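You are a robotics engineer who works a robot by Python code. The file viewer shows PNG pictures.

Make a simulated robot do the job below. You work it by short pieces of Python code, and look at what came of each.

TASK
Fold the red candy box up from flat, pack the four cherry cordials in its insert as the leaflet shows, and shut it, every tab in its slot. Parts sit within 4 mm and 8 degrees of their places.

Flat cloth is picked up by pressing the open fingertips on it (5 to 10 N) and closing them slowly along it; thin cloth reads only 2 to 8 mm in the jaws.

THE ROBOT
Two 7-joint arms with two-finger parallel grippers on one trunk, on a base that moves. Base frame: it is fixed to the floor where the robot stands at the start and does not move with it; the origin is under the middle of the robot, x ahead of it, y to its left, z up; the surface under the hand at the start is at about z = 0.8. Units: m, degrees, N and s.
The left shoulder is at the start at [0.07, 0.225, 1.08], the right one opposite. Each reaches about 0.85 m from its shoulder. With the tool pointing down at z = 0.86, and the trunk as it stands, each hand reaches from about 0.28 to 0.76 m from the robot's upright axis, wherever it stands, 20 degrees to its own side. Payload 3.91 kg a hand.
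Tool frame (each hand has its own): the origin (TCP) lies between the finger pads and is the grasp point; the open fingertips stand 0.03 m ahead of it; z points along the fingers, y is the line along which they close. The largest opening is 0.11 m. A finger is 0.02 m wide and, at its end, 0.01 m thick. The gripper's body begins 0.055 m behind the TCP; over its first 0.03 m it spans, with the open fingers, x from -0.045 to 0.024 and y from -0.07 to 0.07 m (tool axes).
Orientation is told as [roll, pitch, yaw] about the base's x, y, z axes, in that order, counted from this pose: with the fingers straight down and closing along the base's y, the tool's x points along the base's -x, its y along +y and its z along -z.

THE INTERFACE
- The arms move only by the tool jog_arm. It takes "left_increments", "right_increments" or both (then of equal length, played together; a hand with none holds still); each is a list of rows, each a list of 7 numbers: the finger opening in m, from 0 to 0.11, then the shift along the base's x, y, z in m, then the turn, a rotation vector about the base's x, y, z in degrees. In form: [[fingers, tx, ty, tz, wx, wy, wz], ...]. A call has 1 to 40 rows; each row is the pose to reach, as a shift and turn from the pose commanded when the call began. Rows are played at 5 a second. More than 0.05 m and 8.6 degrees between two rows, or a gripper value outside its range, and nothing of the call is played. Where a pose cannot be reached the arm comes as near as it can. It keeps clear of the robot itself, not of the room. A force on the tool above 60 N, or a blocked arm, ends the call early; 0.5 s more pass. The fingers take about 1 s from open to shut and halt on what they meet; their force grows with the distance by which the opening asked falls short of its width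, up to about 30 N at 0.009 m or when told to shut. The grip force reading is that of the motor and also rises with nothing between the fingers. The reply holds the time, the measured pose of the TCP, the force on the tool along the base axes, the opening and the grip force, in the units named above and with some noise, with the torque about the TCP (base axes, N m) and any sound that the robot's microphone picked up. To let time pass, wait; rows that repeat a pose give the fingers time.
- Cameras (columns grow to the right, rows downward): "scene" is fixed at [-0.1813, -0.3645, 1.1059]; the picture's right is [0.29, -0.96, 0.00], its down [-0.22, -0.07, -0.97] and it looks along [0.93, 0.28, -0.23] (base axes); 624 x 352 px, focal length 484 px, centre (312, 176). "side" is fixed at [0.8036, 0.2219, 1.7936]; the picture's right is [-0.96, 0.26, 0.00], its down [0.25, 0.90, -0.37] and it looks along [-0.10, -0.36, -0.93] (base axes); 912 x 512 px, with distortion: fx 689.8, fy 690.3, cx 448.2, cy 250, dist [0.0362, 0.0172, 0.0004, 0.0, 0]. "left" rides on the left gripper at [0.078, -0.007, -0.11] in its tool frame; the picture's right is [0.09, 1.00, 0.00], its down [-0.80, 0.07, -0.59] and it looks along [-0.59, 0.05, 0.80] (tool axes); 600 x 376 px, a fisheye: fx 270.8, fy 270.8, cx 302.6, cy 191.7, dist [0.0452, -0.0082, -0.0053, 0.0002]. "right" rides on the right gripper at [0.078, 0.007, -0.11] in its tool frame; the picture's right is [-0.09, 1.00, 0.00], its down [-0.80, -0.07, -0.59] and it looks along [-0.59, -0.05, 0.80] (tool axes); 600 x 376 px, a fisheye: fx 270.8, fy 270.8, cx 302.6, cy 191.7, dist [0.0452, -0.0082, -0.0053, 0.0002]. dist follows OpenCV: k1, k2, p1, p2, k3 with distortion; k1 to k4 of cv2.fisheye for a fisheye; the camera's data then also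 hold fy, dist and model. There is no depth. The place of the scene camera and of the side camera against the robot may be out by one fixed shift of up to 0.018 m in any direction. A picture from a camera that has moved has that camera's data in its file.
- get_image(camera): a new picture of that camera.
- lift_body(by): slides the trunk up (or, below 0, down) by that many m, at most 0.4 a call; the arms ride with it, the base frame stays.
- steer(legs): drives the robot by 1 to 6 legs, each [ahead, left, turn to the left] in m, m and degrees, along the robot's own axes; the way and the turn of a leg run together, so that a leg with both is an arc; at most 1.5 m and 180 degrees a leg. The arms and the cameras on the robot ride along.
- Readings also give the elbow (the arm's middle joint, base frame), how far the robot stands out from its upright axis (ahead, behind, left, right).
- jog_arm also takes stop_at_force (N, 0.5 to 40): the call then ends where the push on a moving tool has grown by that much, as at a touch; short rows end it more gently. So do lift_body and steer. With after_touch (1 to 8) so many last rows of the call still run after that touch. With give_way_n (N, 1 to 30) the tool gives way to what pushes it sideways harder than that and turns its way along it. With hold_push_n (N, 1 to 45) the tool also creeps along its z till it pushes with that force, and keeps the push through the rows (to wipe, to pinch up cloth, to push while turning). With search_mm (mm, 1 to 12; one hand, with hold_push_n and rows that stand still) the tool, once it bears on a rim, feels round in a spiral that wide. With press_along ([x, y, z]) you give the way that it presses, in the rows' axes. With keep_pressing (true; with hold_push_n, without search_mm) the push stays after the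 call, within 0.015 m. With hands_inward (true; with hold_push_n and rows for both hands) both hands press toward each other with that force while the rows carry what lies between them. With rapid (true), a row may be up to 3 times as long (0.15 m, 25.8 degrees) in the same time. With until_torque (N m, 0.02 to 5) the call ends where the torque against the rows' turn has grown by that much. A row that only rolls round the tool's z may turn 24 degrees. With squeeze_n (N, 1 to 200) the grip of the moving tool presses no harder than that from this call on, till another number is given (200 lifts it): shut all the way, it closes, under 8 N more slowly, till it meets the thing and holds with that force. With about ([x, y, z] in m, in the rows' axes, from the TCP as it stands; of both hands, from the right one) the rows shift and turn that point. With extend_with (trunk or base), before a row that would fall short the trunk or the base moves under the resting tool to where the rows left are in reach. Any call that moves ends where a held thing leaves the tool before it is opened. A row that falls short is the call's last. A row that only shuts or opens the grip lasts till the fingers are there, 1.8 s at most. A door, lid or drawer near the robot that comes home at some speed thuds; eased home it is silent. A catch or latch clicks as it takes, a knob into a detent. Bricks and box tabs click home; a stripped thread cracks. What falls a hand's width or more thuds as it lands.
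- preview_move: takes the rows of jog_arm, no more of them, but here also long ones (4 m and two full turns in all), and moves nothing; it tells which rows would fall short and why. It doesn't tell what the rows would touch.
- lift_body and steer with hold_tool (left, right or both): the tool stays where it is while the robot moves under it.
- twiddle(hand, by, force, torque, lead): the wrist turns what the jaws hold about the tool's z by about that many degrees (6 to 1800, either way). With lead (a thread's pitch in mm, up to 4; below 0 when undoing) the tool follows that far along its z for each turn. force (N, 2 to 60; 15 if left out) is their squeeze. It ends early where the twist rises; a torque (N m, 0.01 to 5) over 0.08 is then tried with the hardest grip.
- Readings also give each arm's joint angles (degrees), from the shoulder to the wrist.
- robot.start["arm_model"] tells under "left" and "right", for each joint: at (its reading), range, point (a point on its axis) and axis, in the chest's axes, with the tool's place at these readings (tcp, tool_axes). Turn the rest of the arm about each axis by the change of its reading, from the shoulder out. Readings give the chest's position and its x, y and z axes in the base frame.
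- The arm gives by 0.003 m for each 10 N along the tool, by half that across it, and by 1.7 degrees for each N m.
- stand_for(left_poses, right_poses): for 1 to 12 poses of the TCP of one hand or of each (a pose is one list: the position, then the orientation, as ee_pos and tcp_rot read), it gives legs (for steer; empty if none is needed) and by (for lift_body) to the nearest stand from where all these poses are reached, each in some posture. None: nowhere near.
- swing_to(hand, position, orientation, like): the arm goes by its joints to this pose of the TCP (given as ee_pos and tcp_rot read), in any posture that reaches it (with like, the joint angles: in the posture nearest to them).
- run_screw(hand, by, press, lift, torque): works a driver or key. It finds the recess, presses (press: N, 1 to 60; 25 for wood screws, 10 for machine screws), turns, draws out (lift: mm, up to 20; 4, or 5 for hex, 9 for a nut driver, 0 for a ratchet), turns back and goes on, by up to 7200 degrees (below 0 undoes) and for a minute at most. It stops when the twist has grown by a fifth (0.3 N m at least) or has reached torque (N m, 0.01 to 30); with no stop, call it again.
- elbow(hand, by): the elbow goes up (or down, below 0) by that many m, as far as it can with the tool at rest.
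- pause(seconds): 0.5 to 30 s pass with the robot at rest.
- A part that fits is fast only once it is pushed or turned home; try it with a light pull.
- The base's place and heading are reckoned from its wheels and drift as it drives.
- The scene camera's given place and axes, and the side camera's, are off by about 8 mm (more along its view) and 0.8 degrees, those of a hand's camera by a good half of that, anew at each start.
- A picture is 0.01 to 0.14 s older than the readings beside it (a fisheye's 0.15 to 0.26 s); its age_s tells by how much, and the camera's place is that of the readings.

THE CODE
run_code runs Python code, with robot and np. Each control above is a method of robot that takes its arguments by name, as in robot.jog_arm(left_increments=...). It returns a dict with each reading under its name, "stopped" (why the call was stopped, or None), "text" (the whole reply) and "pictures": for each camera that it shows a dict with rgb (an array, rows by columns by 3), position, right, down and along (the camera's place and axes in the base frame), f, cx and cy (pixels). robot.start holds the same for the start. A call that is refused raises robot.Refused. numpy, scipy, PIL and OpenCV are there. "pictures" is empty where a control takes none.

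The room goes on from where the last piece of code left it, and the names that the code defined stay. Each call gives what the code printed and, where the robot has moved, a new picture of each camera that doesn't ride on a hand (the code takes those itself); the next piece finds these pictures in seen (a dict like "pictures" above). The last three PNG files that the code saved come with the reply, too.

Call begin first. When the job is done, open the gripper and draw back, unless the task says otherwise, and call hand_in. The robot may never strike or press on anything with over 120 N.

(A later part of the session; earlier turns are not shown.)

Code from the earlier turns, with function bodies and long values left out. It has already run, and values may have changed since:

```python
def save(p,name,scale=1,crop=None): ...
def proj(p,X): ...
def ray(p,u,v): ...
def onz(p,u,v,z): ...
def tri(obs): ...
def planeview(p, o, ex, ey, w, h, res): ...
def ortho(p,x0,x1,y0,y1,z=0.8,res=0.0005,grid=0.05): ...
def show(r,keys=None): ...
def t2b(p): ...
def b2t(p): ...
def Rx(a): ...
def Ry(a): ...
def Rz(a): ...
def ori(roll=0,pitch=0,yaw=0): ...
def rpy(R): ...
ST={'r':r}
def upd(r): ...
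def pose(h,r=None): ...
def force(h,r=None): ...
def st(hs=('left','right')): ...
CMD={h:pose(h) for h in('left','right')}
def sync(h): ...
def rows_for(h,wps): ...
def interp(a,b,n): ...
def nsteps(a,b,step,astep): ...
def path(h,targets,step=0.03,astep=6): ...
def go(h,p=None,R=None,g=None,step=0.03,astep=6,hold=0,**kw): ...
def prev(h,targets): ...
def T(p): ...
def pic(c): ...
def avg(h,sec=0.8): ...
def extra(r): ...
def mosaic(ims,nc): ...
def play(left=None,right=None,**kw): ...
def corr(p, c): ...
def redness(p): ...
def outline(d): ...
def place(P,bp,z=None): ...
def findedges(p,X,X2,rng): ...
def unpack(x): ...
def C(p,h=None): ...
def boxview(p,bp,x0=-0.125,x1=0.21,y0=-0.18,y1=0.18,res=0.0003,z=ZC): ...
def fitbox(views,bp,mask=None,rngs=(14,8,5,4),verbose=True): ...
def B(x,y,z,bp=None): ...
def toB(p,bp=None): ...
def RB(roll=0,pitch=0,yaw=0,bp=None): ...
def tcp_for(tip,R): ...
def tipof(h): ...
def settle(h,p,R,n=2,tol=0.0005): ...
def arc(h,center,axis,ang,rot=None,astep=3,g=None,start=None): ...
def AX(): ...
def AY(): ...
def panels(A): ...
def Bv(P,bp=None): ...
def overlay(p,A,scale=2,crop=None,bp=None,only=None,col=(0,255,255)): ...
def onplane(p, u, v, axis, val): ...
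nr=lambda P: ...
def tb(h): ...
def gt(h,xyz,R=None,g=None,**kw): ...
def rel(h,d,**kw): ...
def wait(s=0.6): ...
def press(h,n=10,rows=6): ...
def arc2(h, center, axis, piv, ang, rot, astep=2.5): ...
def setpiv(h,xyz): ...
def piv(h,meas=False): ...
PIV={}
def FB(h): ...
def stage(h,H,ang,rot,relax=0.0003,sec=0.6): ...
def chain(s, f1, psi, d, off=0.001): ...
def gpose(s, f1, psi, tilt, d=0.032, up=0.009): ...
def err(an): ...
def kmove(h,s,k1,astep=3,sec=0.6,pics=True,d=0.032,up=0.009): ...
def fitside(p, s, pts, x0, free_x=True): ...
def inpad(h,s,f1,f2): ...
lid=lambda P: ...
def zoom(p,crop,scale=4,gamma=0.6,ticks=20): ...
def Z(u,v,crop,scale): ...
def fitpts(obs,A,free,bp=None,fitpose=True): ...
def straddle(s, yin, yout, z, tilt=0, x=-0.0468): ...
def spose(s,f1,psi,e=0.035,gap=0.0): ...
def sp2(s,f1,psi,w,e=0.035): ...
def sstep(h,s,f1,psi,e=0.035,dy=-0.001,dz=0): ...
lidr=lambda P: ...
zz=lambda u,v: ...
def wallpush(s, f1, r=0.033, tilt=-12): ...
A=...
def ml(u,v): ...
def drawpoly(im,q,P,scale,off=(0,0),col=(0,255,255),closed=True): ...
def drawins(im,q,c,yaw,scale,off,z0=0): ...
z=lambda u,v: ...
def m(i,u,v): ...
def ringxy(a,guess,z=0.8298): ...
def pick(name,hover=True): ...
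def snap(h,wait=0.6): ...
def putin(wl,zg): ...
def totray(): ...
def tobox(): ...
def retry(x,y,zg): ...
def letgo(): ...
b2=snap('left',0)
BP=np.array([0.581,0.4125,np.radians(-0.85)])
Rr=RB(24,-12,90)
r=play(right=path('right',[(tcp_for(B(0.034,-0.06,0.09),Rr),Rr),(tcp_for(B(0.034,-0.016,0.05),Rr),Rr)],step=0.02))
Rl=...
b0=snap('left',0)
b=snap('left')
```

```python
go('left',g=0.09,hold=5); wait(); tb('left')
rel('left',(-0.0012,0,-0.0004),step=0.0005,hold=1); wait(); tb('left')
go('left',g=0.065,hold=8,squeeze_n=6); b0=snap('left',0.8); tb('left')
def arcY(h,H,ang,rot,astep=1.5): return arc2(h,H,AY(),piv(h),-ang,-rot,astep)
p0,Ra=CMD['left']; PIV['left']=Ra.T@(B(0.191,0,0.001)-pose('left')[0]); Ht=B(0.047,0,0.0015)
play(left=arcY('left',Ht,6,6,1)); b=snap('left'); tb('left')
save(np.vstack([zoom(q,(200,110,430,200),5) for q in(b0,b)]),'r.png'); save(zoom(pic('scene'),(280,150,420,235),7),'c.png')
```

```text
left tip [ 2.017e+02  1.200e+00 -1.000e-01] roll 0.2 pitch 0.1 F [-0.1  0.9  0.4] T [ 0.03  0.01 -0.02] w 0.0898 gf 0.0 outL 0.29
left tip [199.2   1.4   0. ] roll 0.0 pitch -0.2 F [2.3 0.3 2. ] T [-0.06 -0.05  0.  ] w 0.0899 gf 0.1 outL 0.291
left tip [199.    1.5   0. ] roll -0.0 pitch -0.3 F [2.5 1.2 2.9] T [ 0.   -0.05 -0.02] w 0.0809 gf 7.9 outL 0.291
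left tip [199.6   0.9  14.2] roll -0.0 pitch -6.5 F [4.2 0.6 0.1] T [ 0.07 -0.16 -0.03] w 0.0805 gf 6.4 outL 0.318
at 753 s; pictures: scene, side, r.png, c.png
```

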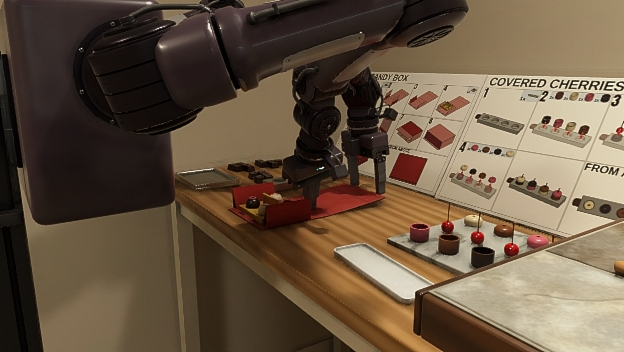

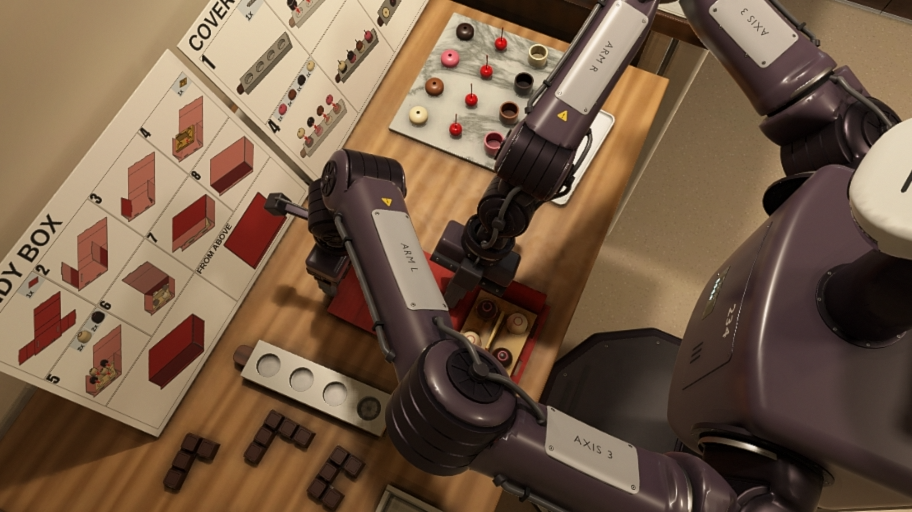

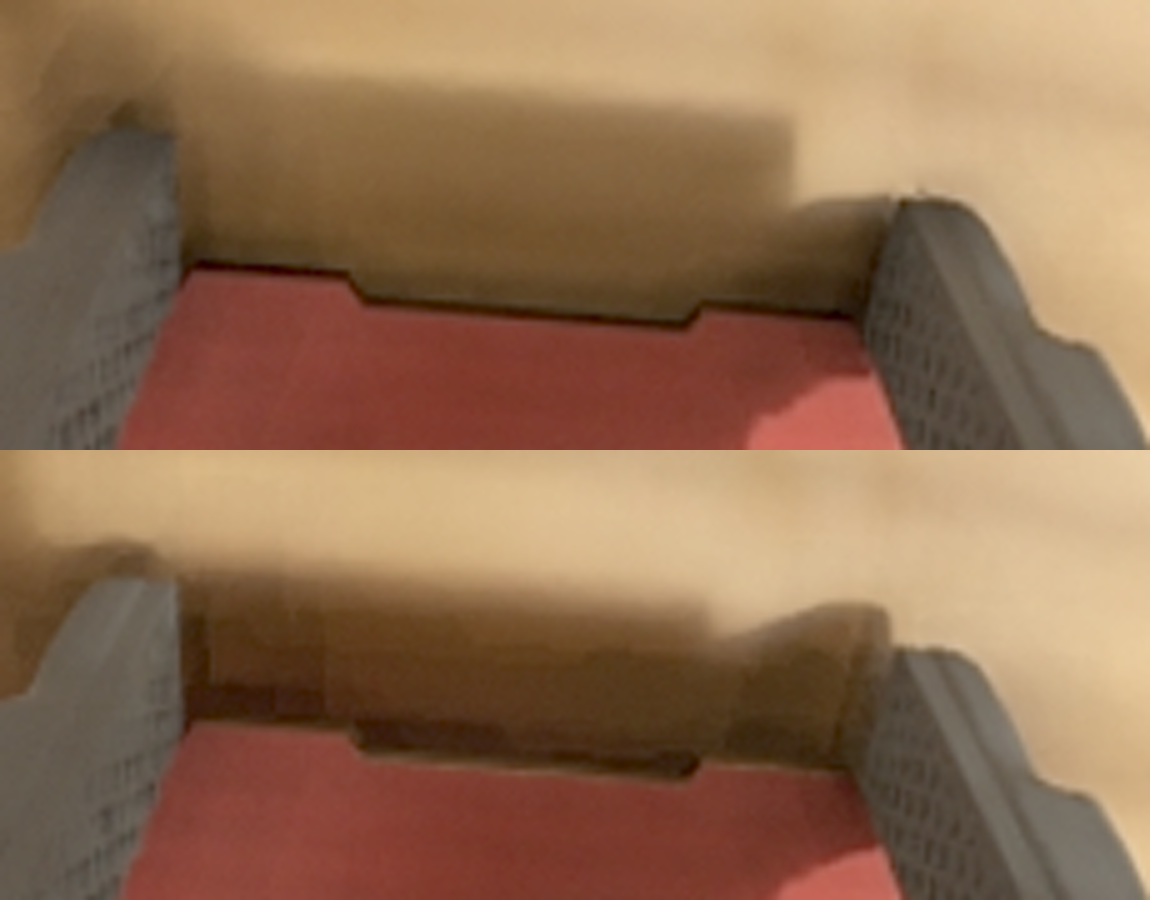

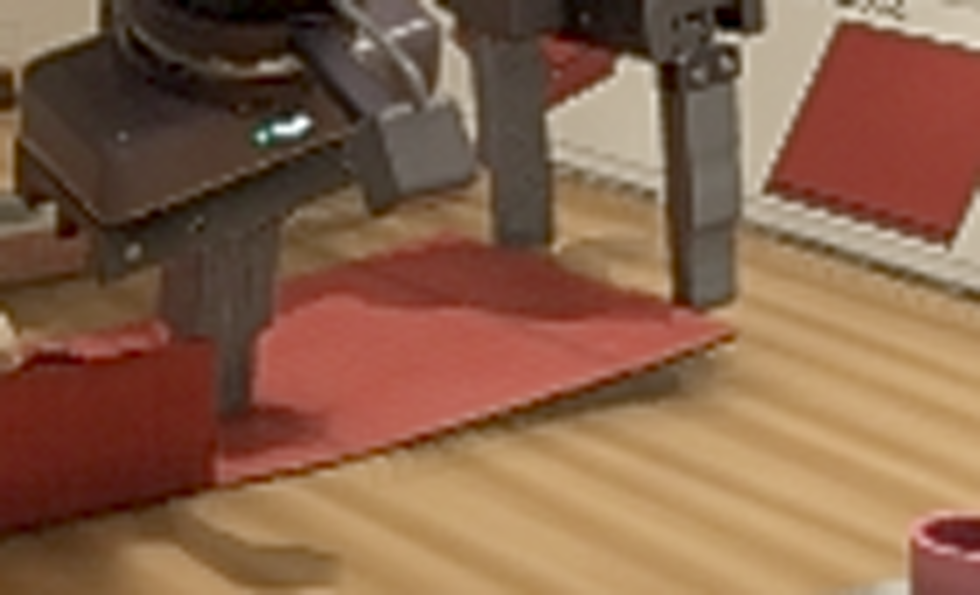

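```python
def lstage(h,H,ang,rot,ftarget=2.5,gain=0.0003):
    r=play(**{h:arcY(h,H,ang,rot)}); wait(0.8)
    pv=toB(piv(h,True))-toB(H); rad=np.array([pv[0],0,pv[2]]); L_=np.linalg.norm(rad); rad/=L_; F=FB(h); tan=np.array([-rad[2],0,rad[0]])
    an=np.degrees(np.arctan2(pv[2],pv[0])); print('ang %.1f r %.1f Frad %.1f Ftan %.1f'%(an,L_*1000,F@rad,F@tan),end=' | '); tb(h)
    d=rad*(F@rad-ftarget)*gain
    ok=not(r.get('stopped') or r['short'] or ST['r'][h+'_grip_width']<0.076)
    if ok and np.linalg.norm(d)>0.0003: rel(h,d)
    return ok
ims=[]
for an,ro in[(7,7),(7,7),(7,7),(7,7)]:
    ok=lstage('left',Ht,an,ro); ims.append(zoom(pic('scene'),(270,120,420,235),4))
    if not ok: break
tb('right'); save(mosaic(ims,2),'c.png'); b=snap('left',0); save(zoom(b,(200,110,430,220),5),'r.png')
```

```text
ang 12.7 r 145.0 Frad 5.7 Ftan -0.1 | left tip [196.5   1.5  34.3] roll -0.1 pitch -13.3 F [5.6 1.3 1.2] T [ 0.08 -0.2  -0.01] w 0.0803 gf 5.8 outL 0.342
ang 19.6 r 145.9 Frad 3.3 Ftan -0.8 | left tip [192.4   1.8  52.3] roll 0.1 pitch -20.3 F [3.4 1.3 0.3] T [-0.   -0.11 -0.01] w 0.0798 gf 4.4 outL 0.36
STOPPED: stopped in row 5 (left hand): the held thing left the tool; the commanded pose is now the measured one
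ang 26.5 r 141.1 Frad 0.5 Ftan 1.4 | left tip [181.    1.9  67.1] roll 0.0 pitch -27.1 F [-0.2  0.1  1.5] T [ 0.03 -0.02  0.02] w 0.0664 gf 0.1 outL 0.373
right tip [ 36.  -15.6   5.7] roll 24.8 pitch -11.8 F [-2.4 -2.4 14.6] T [-0.02  0.1   0.  ] w 0.0 gf 9.9 outL 0.373
at 760 s; pictures: scene, side, c.png, r.png
```

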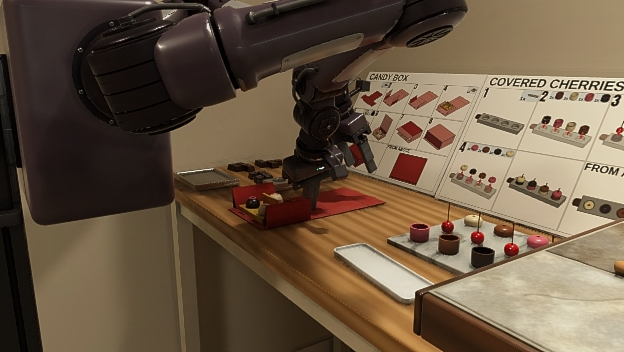

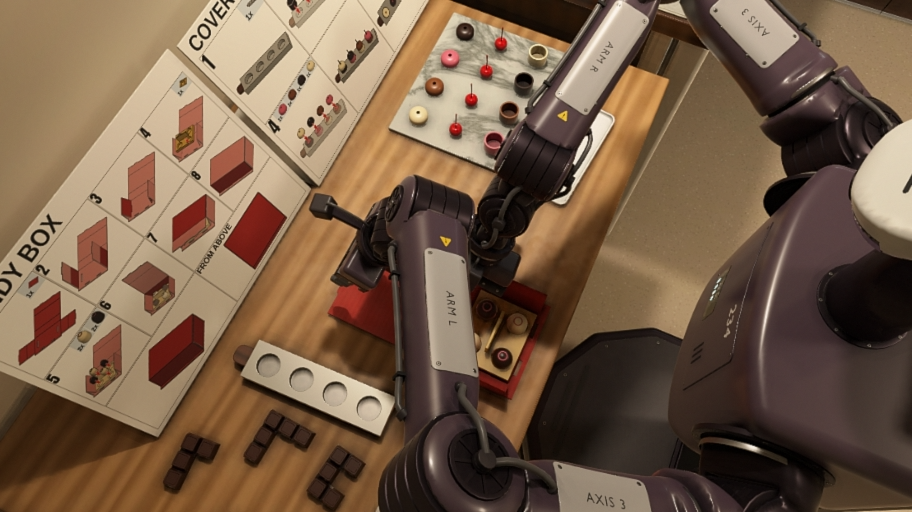

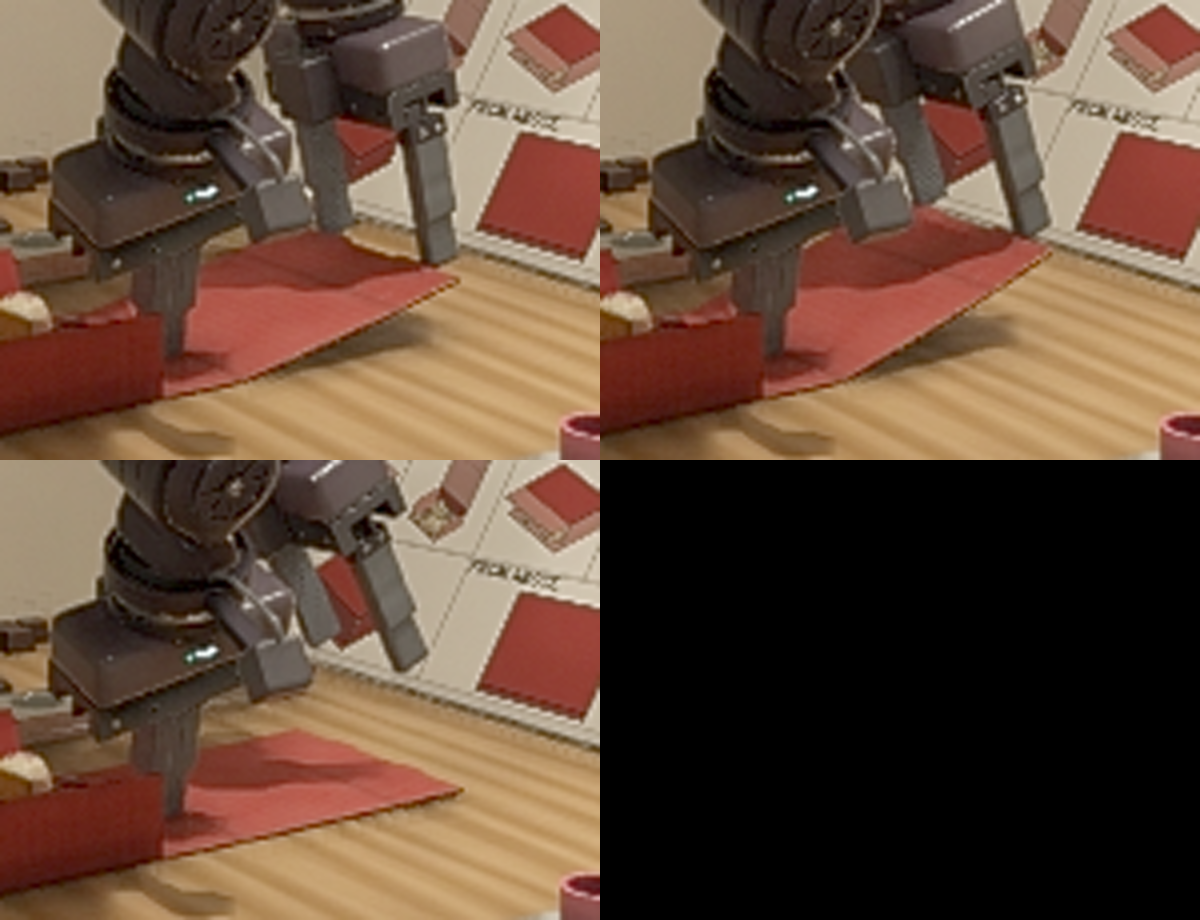

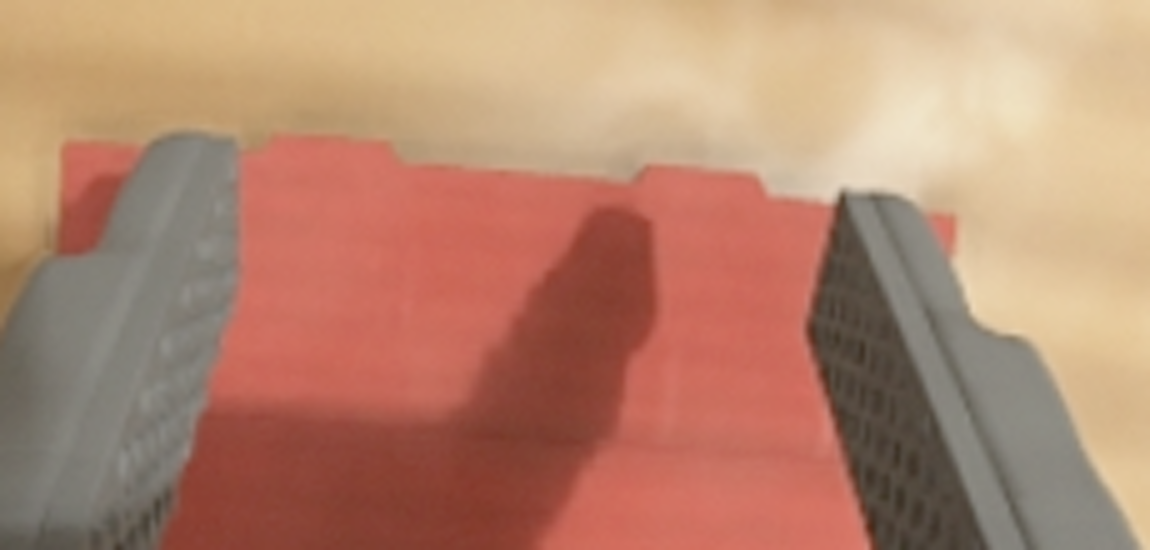

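```python
sync('left'); Rl=RB(0,0,-180)
play(left=path('left',[(tcp_for(B(0.207,0.001,0.03),Rl),Rl,0.092)],step=0.015,astep=5))
gt('left',(0.207,0.001,0.008),Rl,step=0.006); b=snap('left'); print(onplane(b,*proj(C(b),B(0.19,0,0.002)),2,0.002))
gt('left',(0.207,0.001,-0.004),Rl,step=0.001,stop_at_force=2); wait(); tb('left')
rel('left',(-0.011,0.0,0.0008),step=0.0007,stop_at_force=4); wait(); tb('left'); b0=snap('left',0); tb('right')
save(np.vstack([overlay(q,A,5,(200,110,430,200)) for q in(b,b0)]),'r.png'); save(zoom(pic('scene'),(280,150,420,235),7),'c.png')
```

```text
[ 1.90000000e+02 -1.18828558e-13  2.00000000e+00]
STOPPED: stopped in row 10 (left hand): the force on the tool changed by as much as was asked; the commanded pose now l
left tip [ 2.095e+02  2.000e-01 -1.000e-01] roll -0.1 pitch 0.2 F [ 0.1 -0.3  0.3] T [0.02 0.01 0.03] w 0.0922 gf 0.7 outL 0.289
left tip [199.9   0.2   1. ] roll -0.1 pitch 0.0 F [ 2.5  1.  -0.2] T [ 0.   -0.08 -0.03] w 0.0922 gf 0.6 outL 0.291
right tip [ 36.  -15.6   5.7] roll 24.8 pitch -11.8 F [-2.8 -1.9 14. ] T [0.   0.04 0.02] w 0.0 gf 9.7 outL 0.291
at 771 s; pictures: scene, side, r.png, c.png
```

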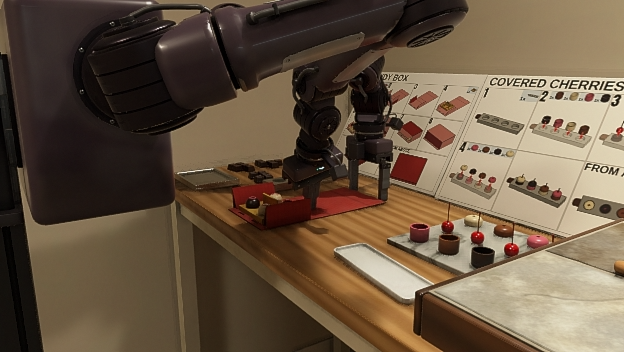

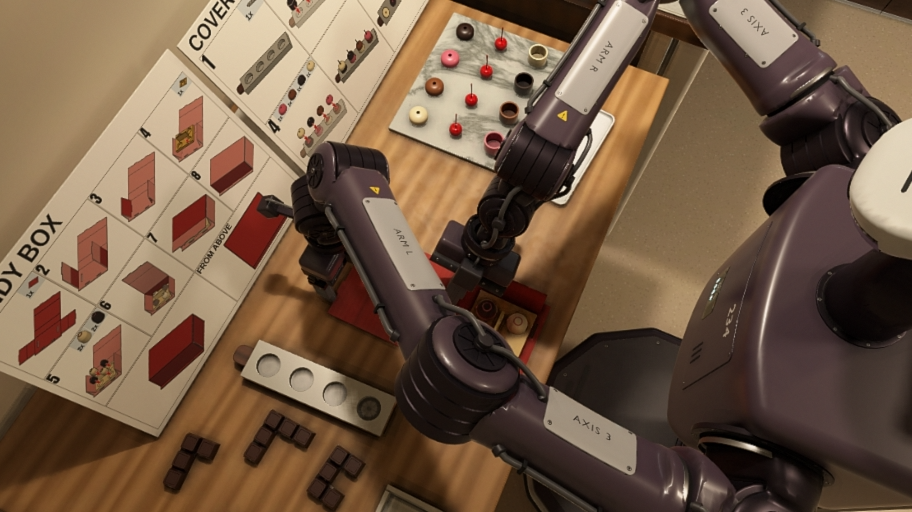

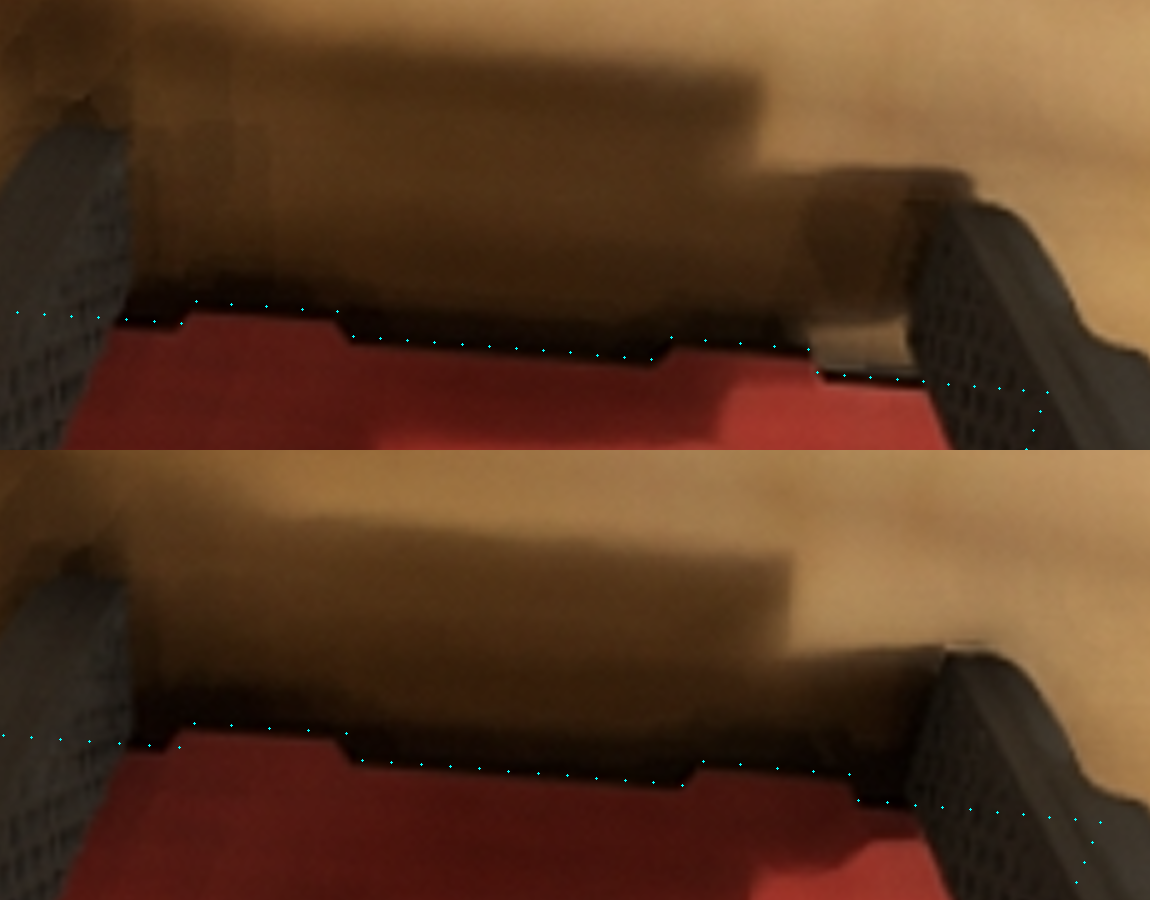

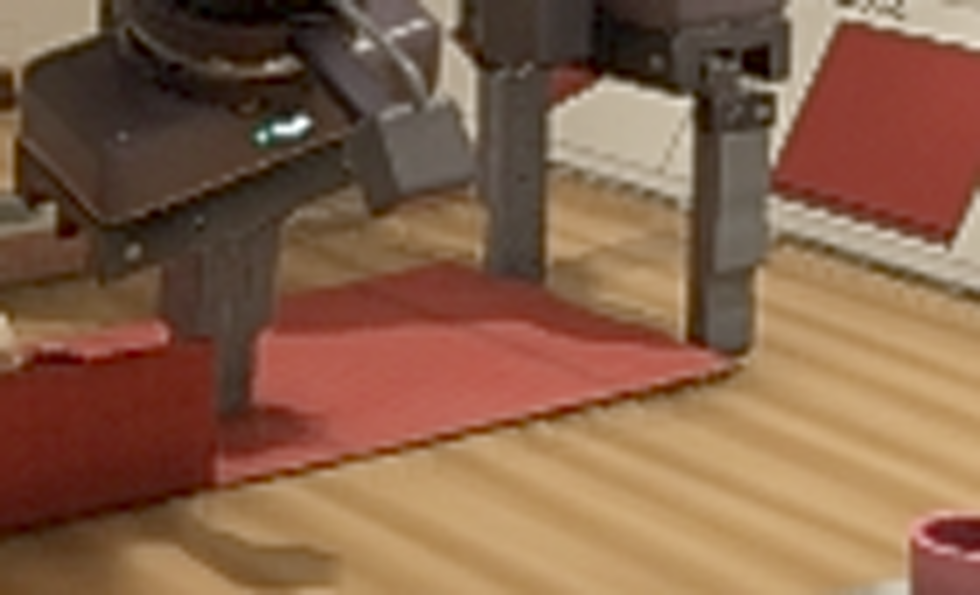

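```python
st()
```

```text
left p [0.7809 0.4098 0.8315] rpy [1.000e-01 0.000e+00 1.791e+02] F [ 2.5  0.9 -0.2] T [ 0.   -0.08 -0.03] w 0.0922 gf 0.6 elb [0.53 0.56 1.16] q [107, 0, -127, 55, -69, 34, -35]
right p [0.611  0.3841 0.833 ] rpy [-12.8 -23.8  94.2] F [-2.9 -1.9 14. ] T [0.   0.04 0.02] w 0.0 gf 9.7 elb [0.5  0.01 1.17] q [109, 26, -114, 114, -45, -1, 87]
at 771 s; pictures: none, as the robot has not moved
```

```python
pl=snap('left'); pr=snap('right'); ps=pic('scene'); pd=pic('side')
save(mosaic([pl,pr],2),'a.png',1.5); save(ps,'b.png',2); save(pd,'c.png',1.5)
print(A)
tb('left');tb('right')
```

```text
{'l1': 90, 'l2': 159, 'r1': 90, 'r2': 159}
left tip [199.9   0.2   1.1] roll -0.1 pitch -0.1 F [ 3.4 -0.2 -0.6] T [ 0.01 -0.07 -0.05] w 0.0922 gf 0.5 outL 0.291
right tip [ 36.  -15.6   5.7] roll 24.8 pitch -11.8 F [-2.2 -2.7 15. ] T [-0.05  0.01  0.02] w 0.0 gf 9.8 outL 0.291
at 772 s; pictures: scene, side, a.png, b.png, c.png
```

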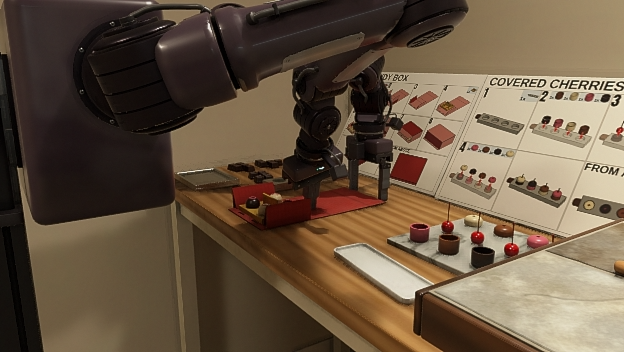

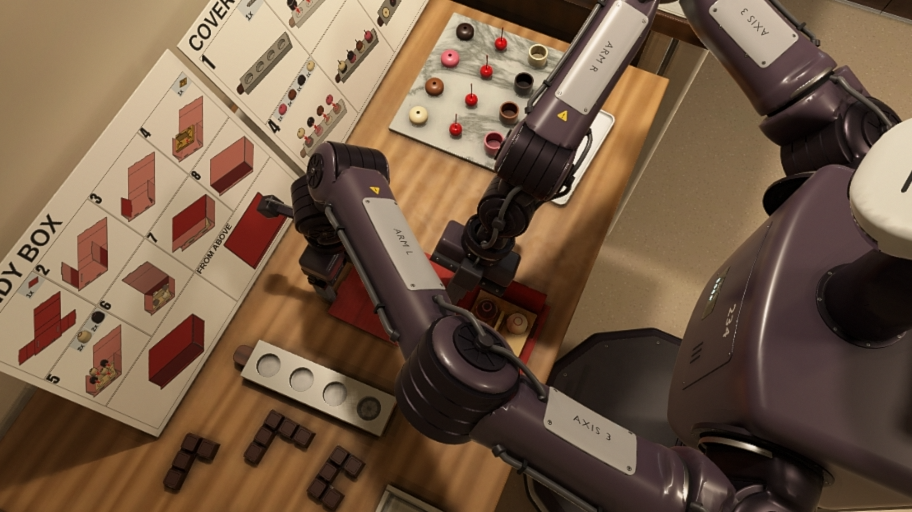

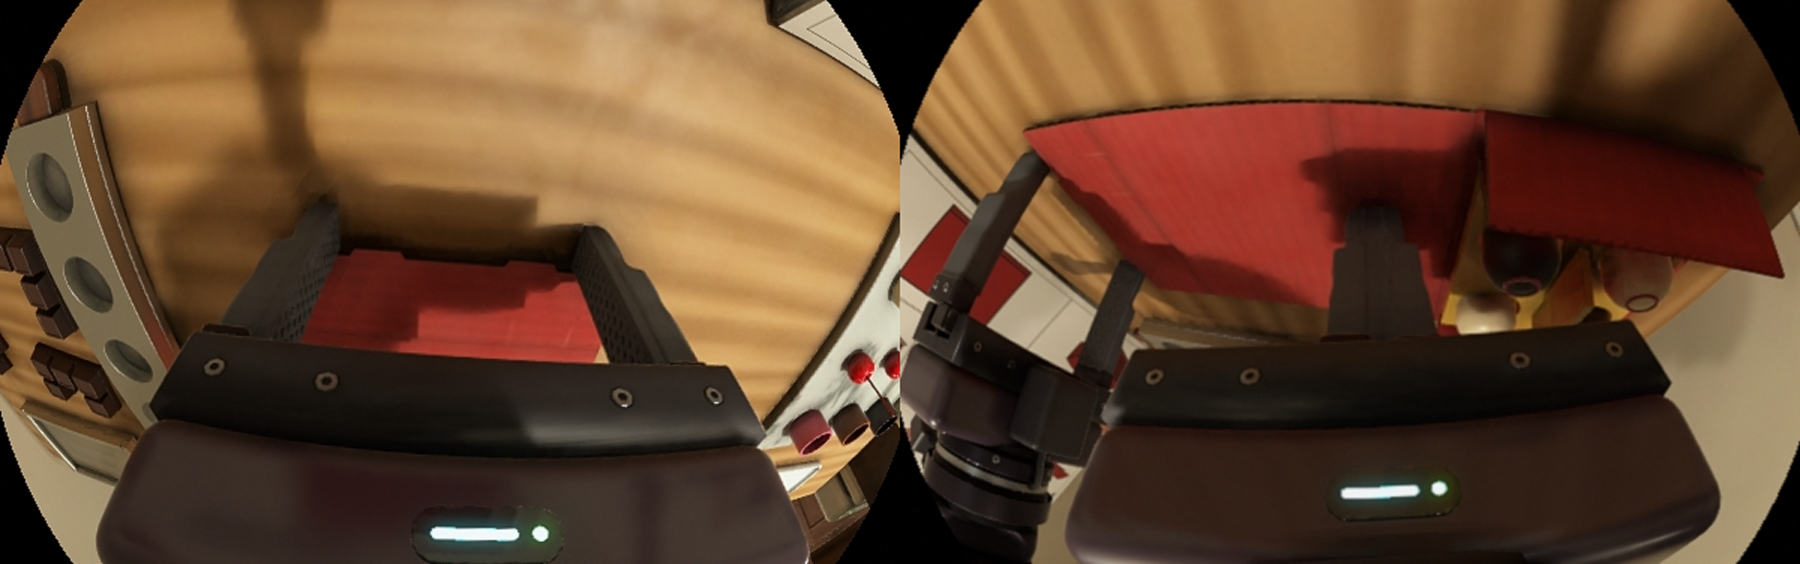

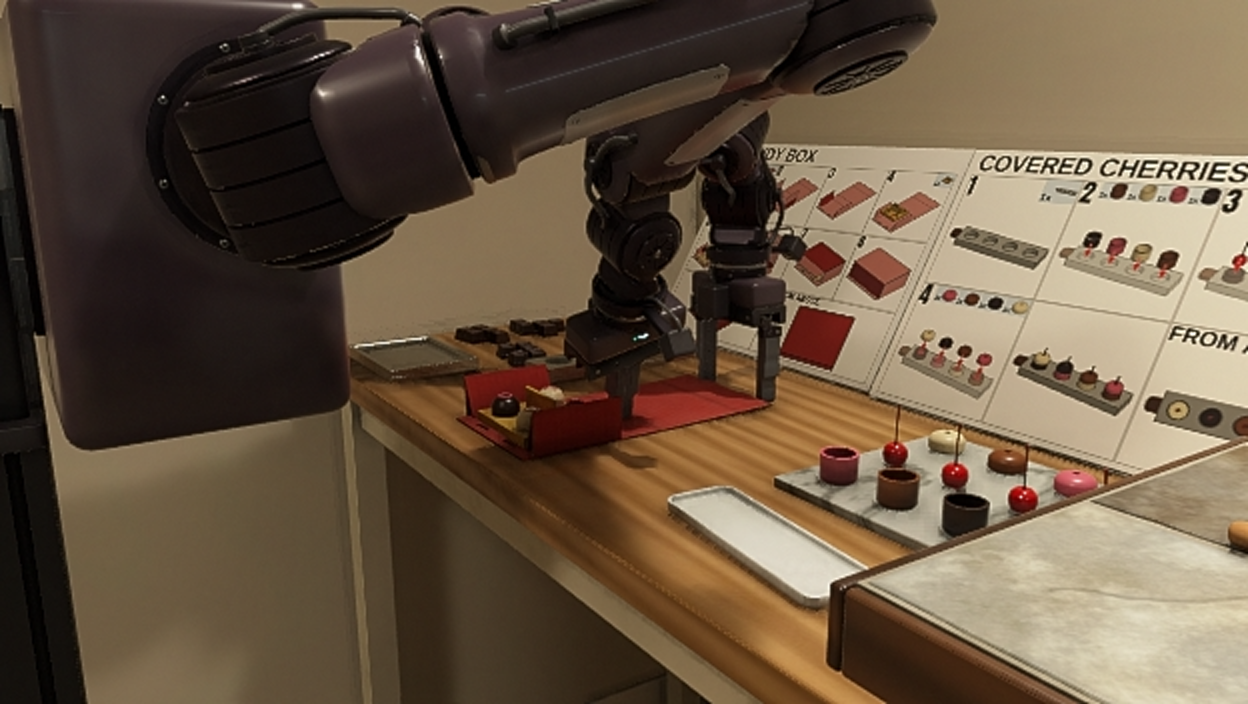

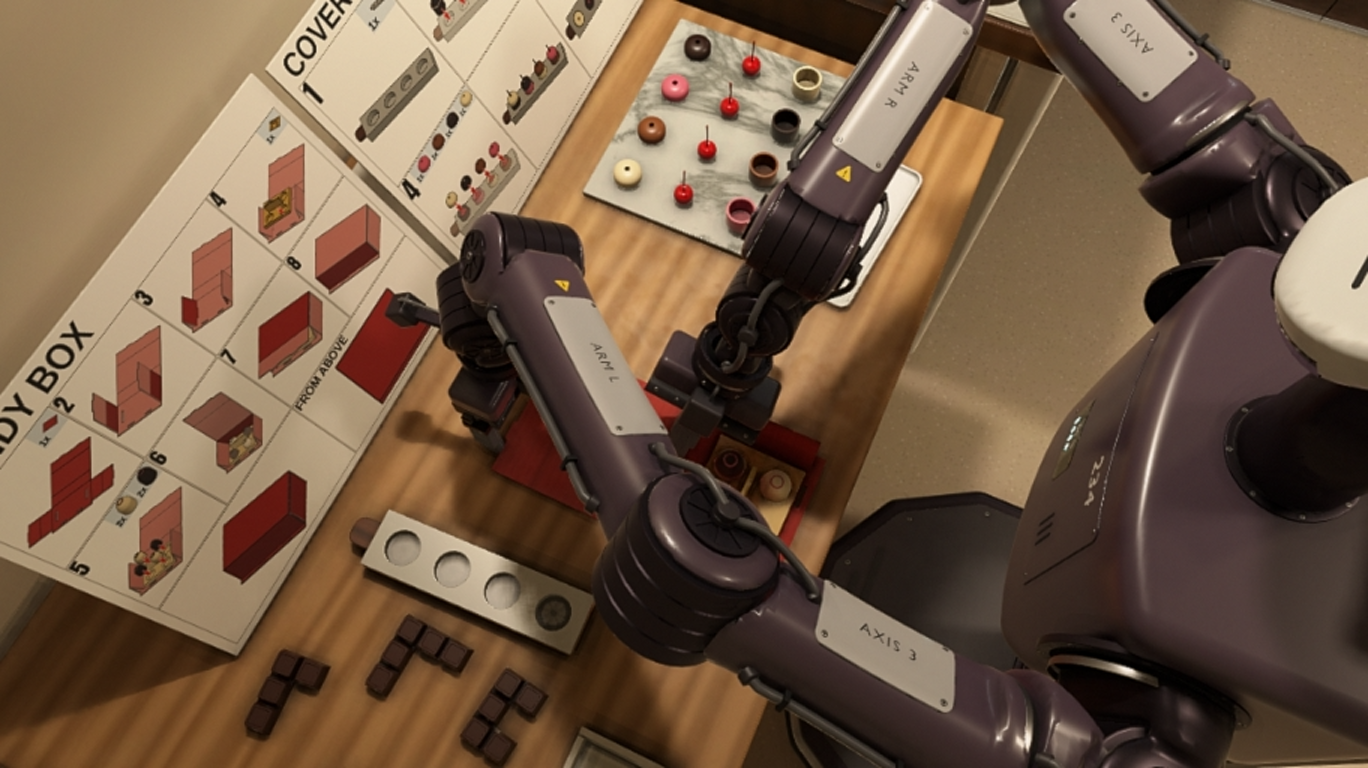

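```python
Ht=B(0.047,0,0.0015)
PIV['left']=CMD['left'][1].T@(B(0.19,0,0.0025)-pose('left')[0])
print('cmd-meas',np.round((CMD['left'][0]-pose('left')[0])*1000,1))
rel('left',[-0.0005,0,0]); wait(0.6); tb('left')
ims=[]
for k in range(3):
    ok=lstage('left',Ht,2,0,3.8)
    ims.append(zoom(snap('right',0),(40,40,340,228),2,0.8))
    if not ok: break
ims.append(zoom(snap('left',0),(150,60,450,248),2,0.8))
save(mosaic(ims,2),'a.png')
```

```text
cmd-meas [-1.3 -0.  -0.4]
left tip [199.8   0.3   1.1] roll -0.1 pitch -0.2 F [5.8 0.4 0.6] T [ 0.02 -0.14 -0.01] w 0.0922 gf 0.7 outL 0.293
ang 1.8 r 142.7 Frad 5.3 Ftan 0.1 | left tip [199.5   1.1   4.7] roll -0.0 pitch -0.3 F [5.3 0.7 0.3] T [-0.05 -0.15  0.01] w 0.0922 gf 0.3 outL 0.293
ang 4.8 r 141.8 Frad 5.0 Ftan -1.5 | left tip [198.1   0.2  12. ] roll -0.0 pitch -0.2 F [ 5.1  0.8 -1.1] T [ 0.04 -0.12  0.01] w 0.0922 gf 0.4 outL 0.293
ang 6.1 r 142.7 Frad 3.1 Ftan -0.3 | left tip [198.7   0.3  15.3] roll -0.2 pitch -0.0 F [ 3.1 -0.4  0. ] T [ 0.03 -0.07  0.  ] w 0.0922 gf 0.3 outL 0.292
at 778 s; pictures: scene, side, a.png
```

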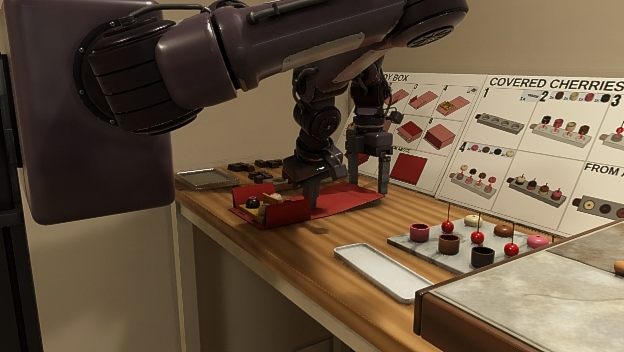

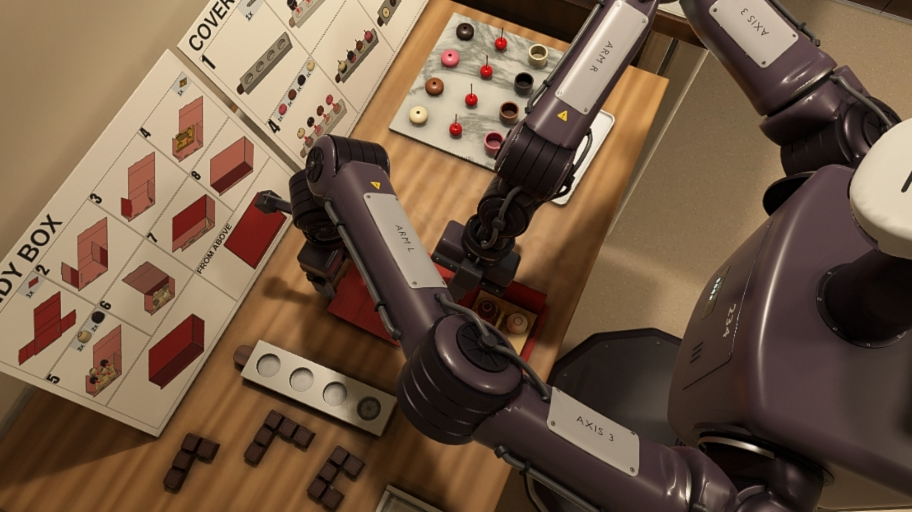

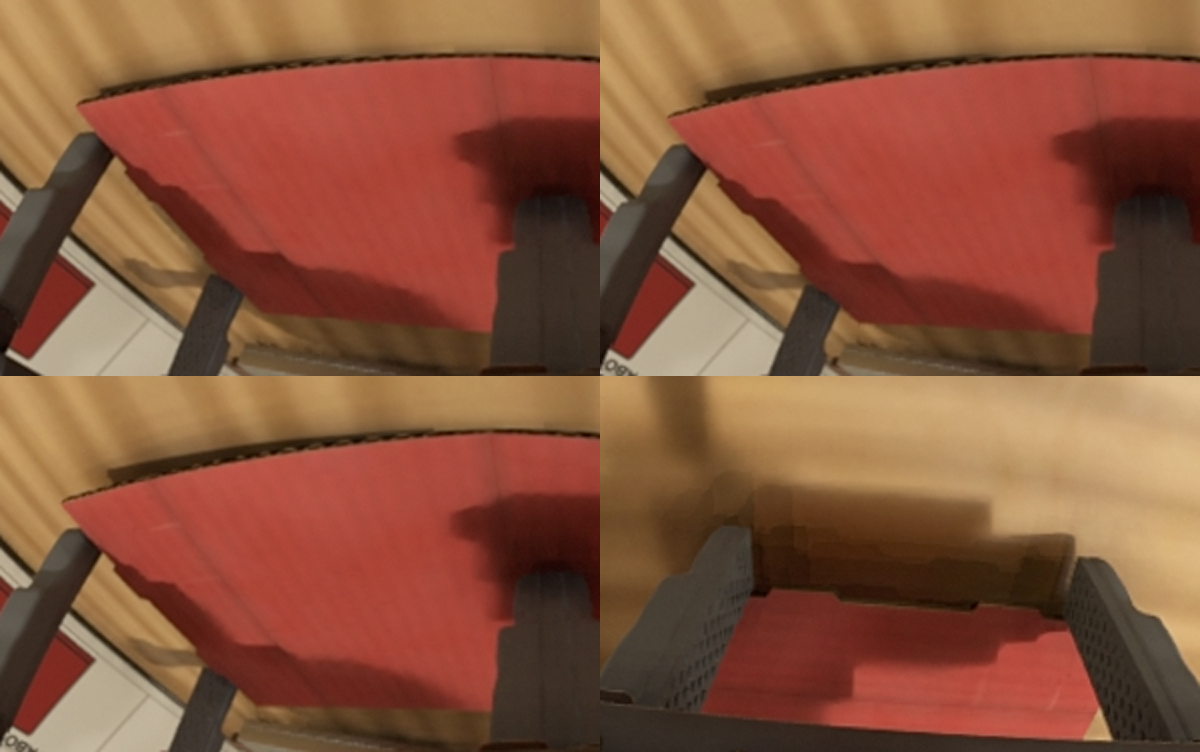

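```python
ims=[]
for k in range(4):
    ok=lstage('left',Ht,3.5,0,4.5,gain=0.00025)
    ims.append(zoom(snap('right',0),(0,40,340,300),2,0.8))
    if not ok or FB('left')[0]<1: break
save(mosaic(ims,2),'a.png'); tb('right')
```

```text
ang 9.4 r 141.0 Frad 4.4 Ftan -0.8 | left tip [195.9   0.6  23.2] roll -0.2 pitch -0.1 F [ 4.5 -0.3 -0.1] T [ 0.02 -0.08 -0.03] w 0.0922 gf 0.2 outL 0.294
ang 13.0 r 140.9 Frad 3.3 Ftan -1.5 | left tip [194.1   0.   31.9] roll -0.2 pitch -0.1 F [ 3.5 -0.5 -0.7] T [ 0.04 -0.09 -0.01] w 0.0922 gf 0.2 outL 0.295
ang 16.6 r 140.9 Frad 4.1 Ftan -0.5 | left tip [191.9   0.3  40.3] roll -0.2 pitch -0.1 F [ 4.1 -0.7  0.7] T [ 0.   -0.14 -0.03] w 0.0922 gf 0.5 outL 0.297
ang 20.0 r 142.3 Frad 3.2 Ftan -0.5 | left tip [190.5   1.1  48.8] roll -0.2 pitch -0.0 F [3.2 0.5 0.6] T [ 0.05 -0.04  0.03] w 0.0922 gf 0.2 outL 0.299
right tip [ 36.  -15.4   5.7] roll 24.8 pitch -11.7 F [-2.  -1.6 14.5] T [ 0.    0.06 -0.01] w 0.0 gf 9.6 outL 0.299
at 786 s; pictures: scene, side, a.png
```

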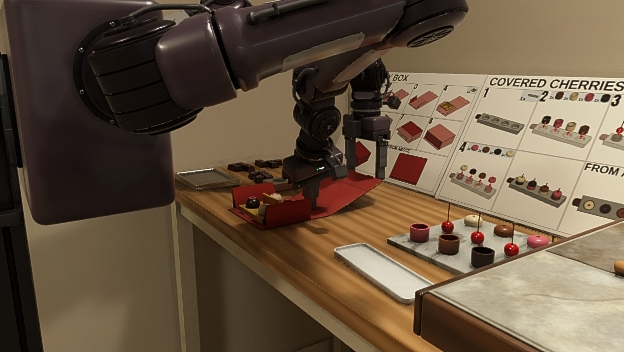

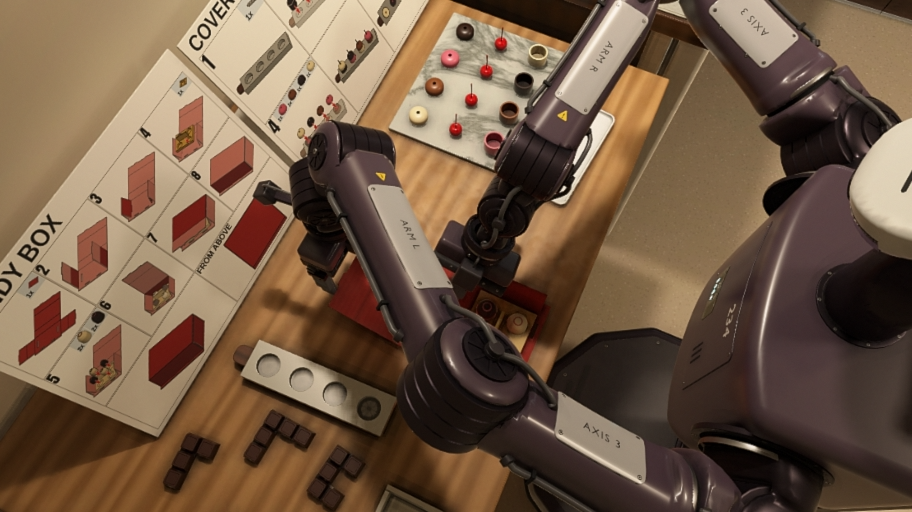

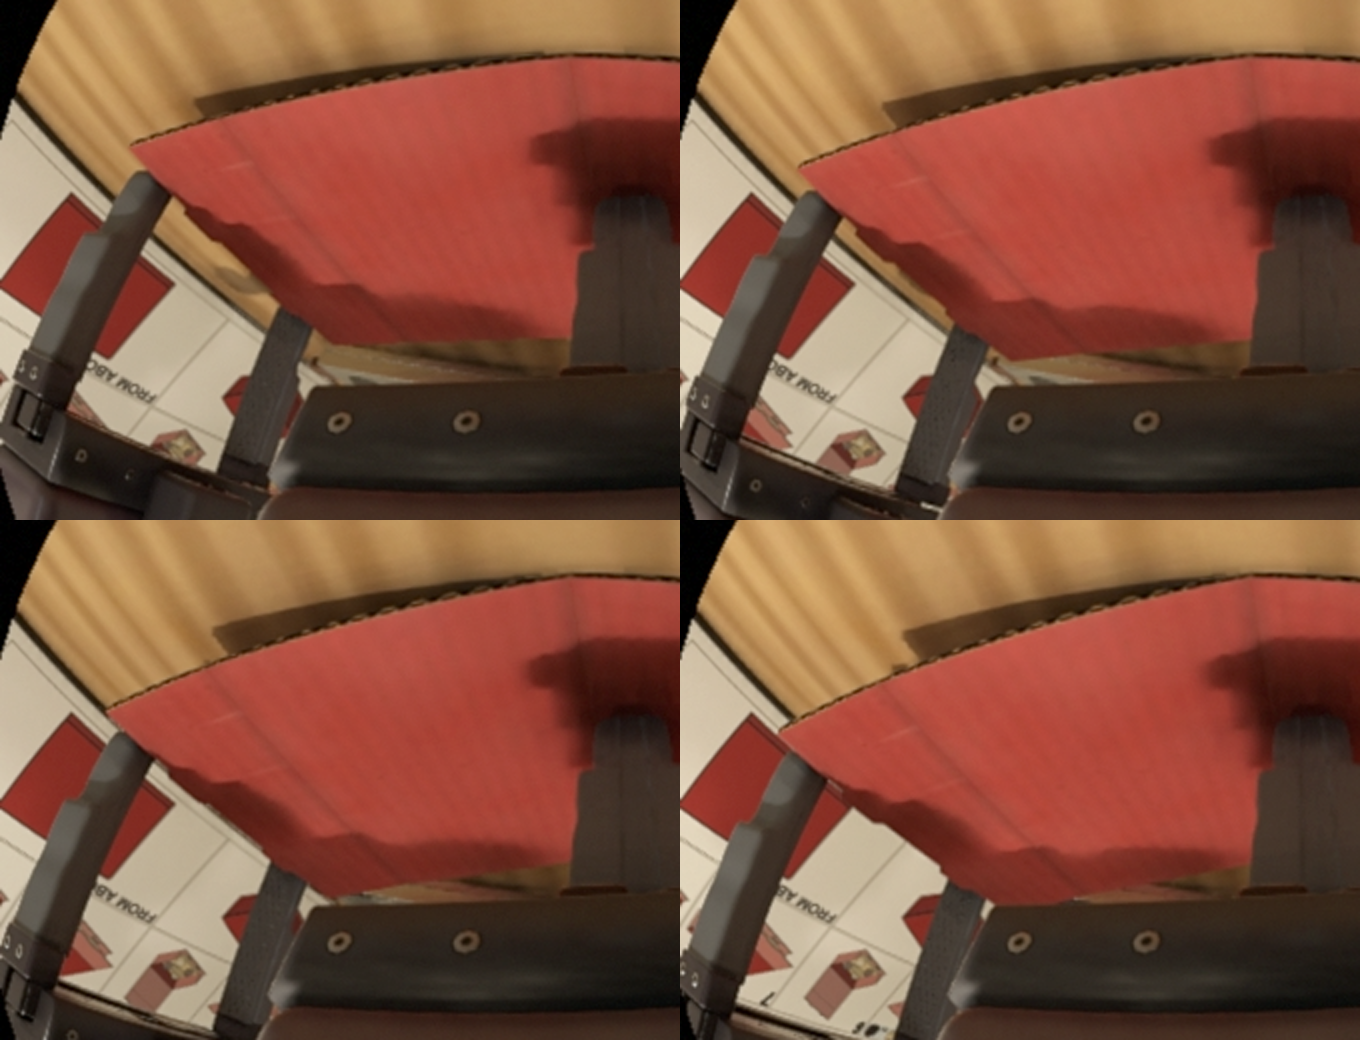

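```python
ims=[]
for k in range(4):
    ok=lstage('left',Ht,3.5,0,4.5,gain=0.0004)
    ims.append(zoom(snap('right',0),(0,80,340,340),2,0.8))
    if not ok or FB('left')[0]<1: break
save(mosaic(ims,2),'a.png'); tb('right'); save(pic('scene'),'b.png',4,(220,100,440,240))
```

```text
ang 23.8 r 141.8 Frad 3.4 Ftan -0.5 | left tip [186.6   1.6  57.3] roll -0.2 pitch -0.1 F [3.4 0.3 0.9] T [-0.01 -0.07  0.02] w 0.0922 gf 0.1 outL 0.302
ang 27.3 r 141.9 Frad 4.0 Ftan -0.8 | left tip [182.9   0.6  65.3] roll -0.3 pitch -0.1 F [3.9 0.5 1.1] T [ 0.01 -0.12  0.04] w 0.0922 gf 0.0 outL 0.306
ang 31.0 r 141.0 Frad 3.4 Ftan -0.3 | left tip [177.7   0.2  72.8] roll -0.3 pitch -0.1 F [3.1 1.1 1.5] T [ 0.01 -0.1   0.02] w 0.0922 gf 0.2 outL 0.309
ang 34.1 r 139.9 Frad 3.8 Ftan -0.0 | left tip [172.6   0.3  78.6] roll -0.3 pitch -0.0 F [3.1 0.1 2.1] T [ 0.   -0.09  0.  ] w 0.0922 gf 0.0 outL 0.309
right tip [ 36.  -15.4   5.7] roll 24.8 pitch -11.8 F [-2.5 -1.6 14.9] T [-0.02  0.05  0.  ] w 0.0 gf 9.4 outL 0.309
at 793 s; pictures: scene, side, a.png, b.png
```

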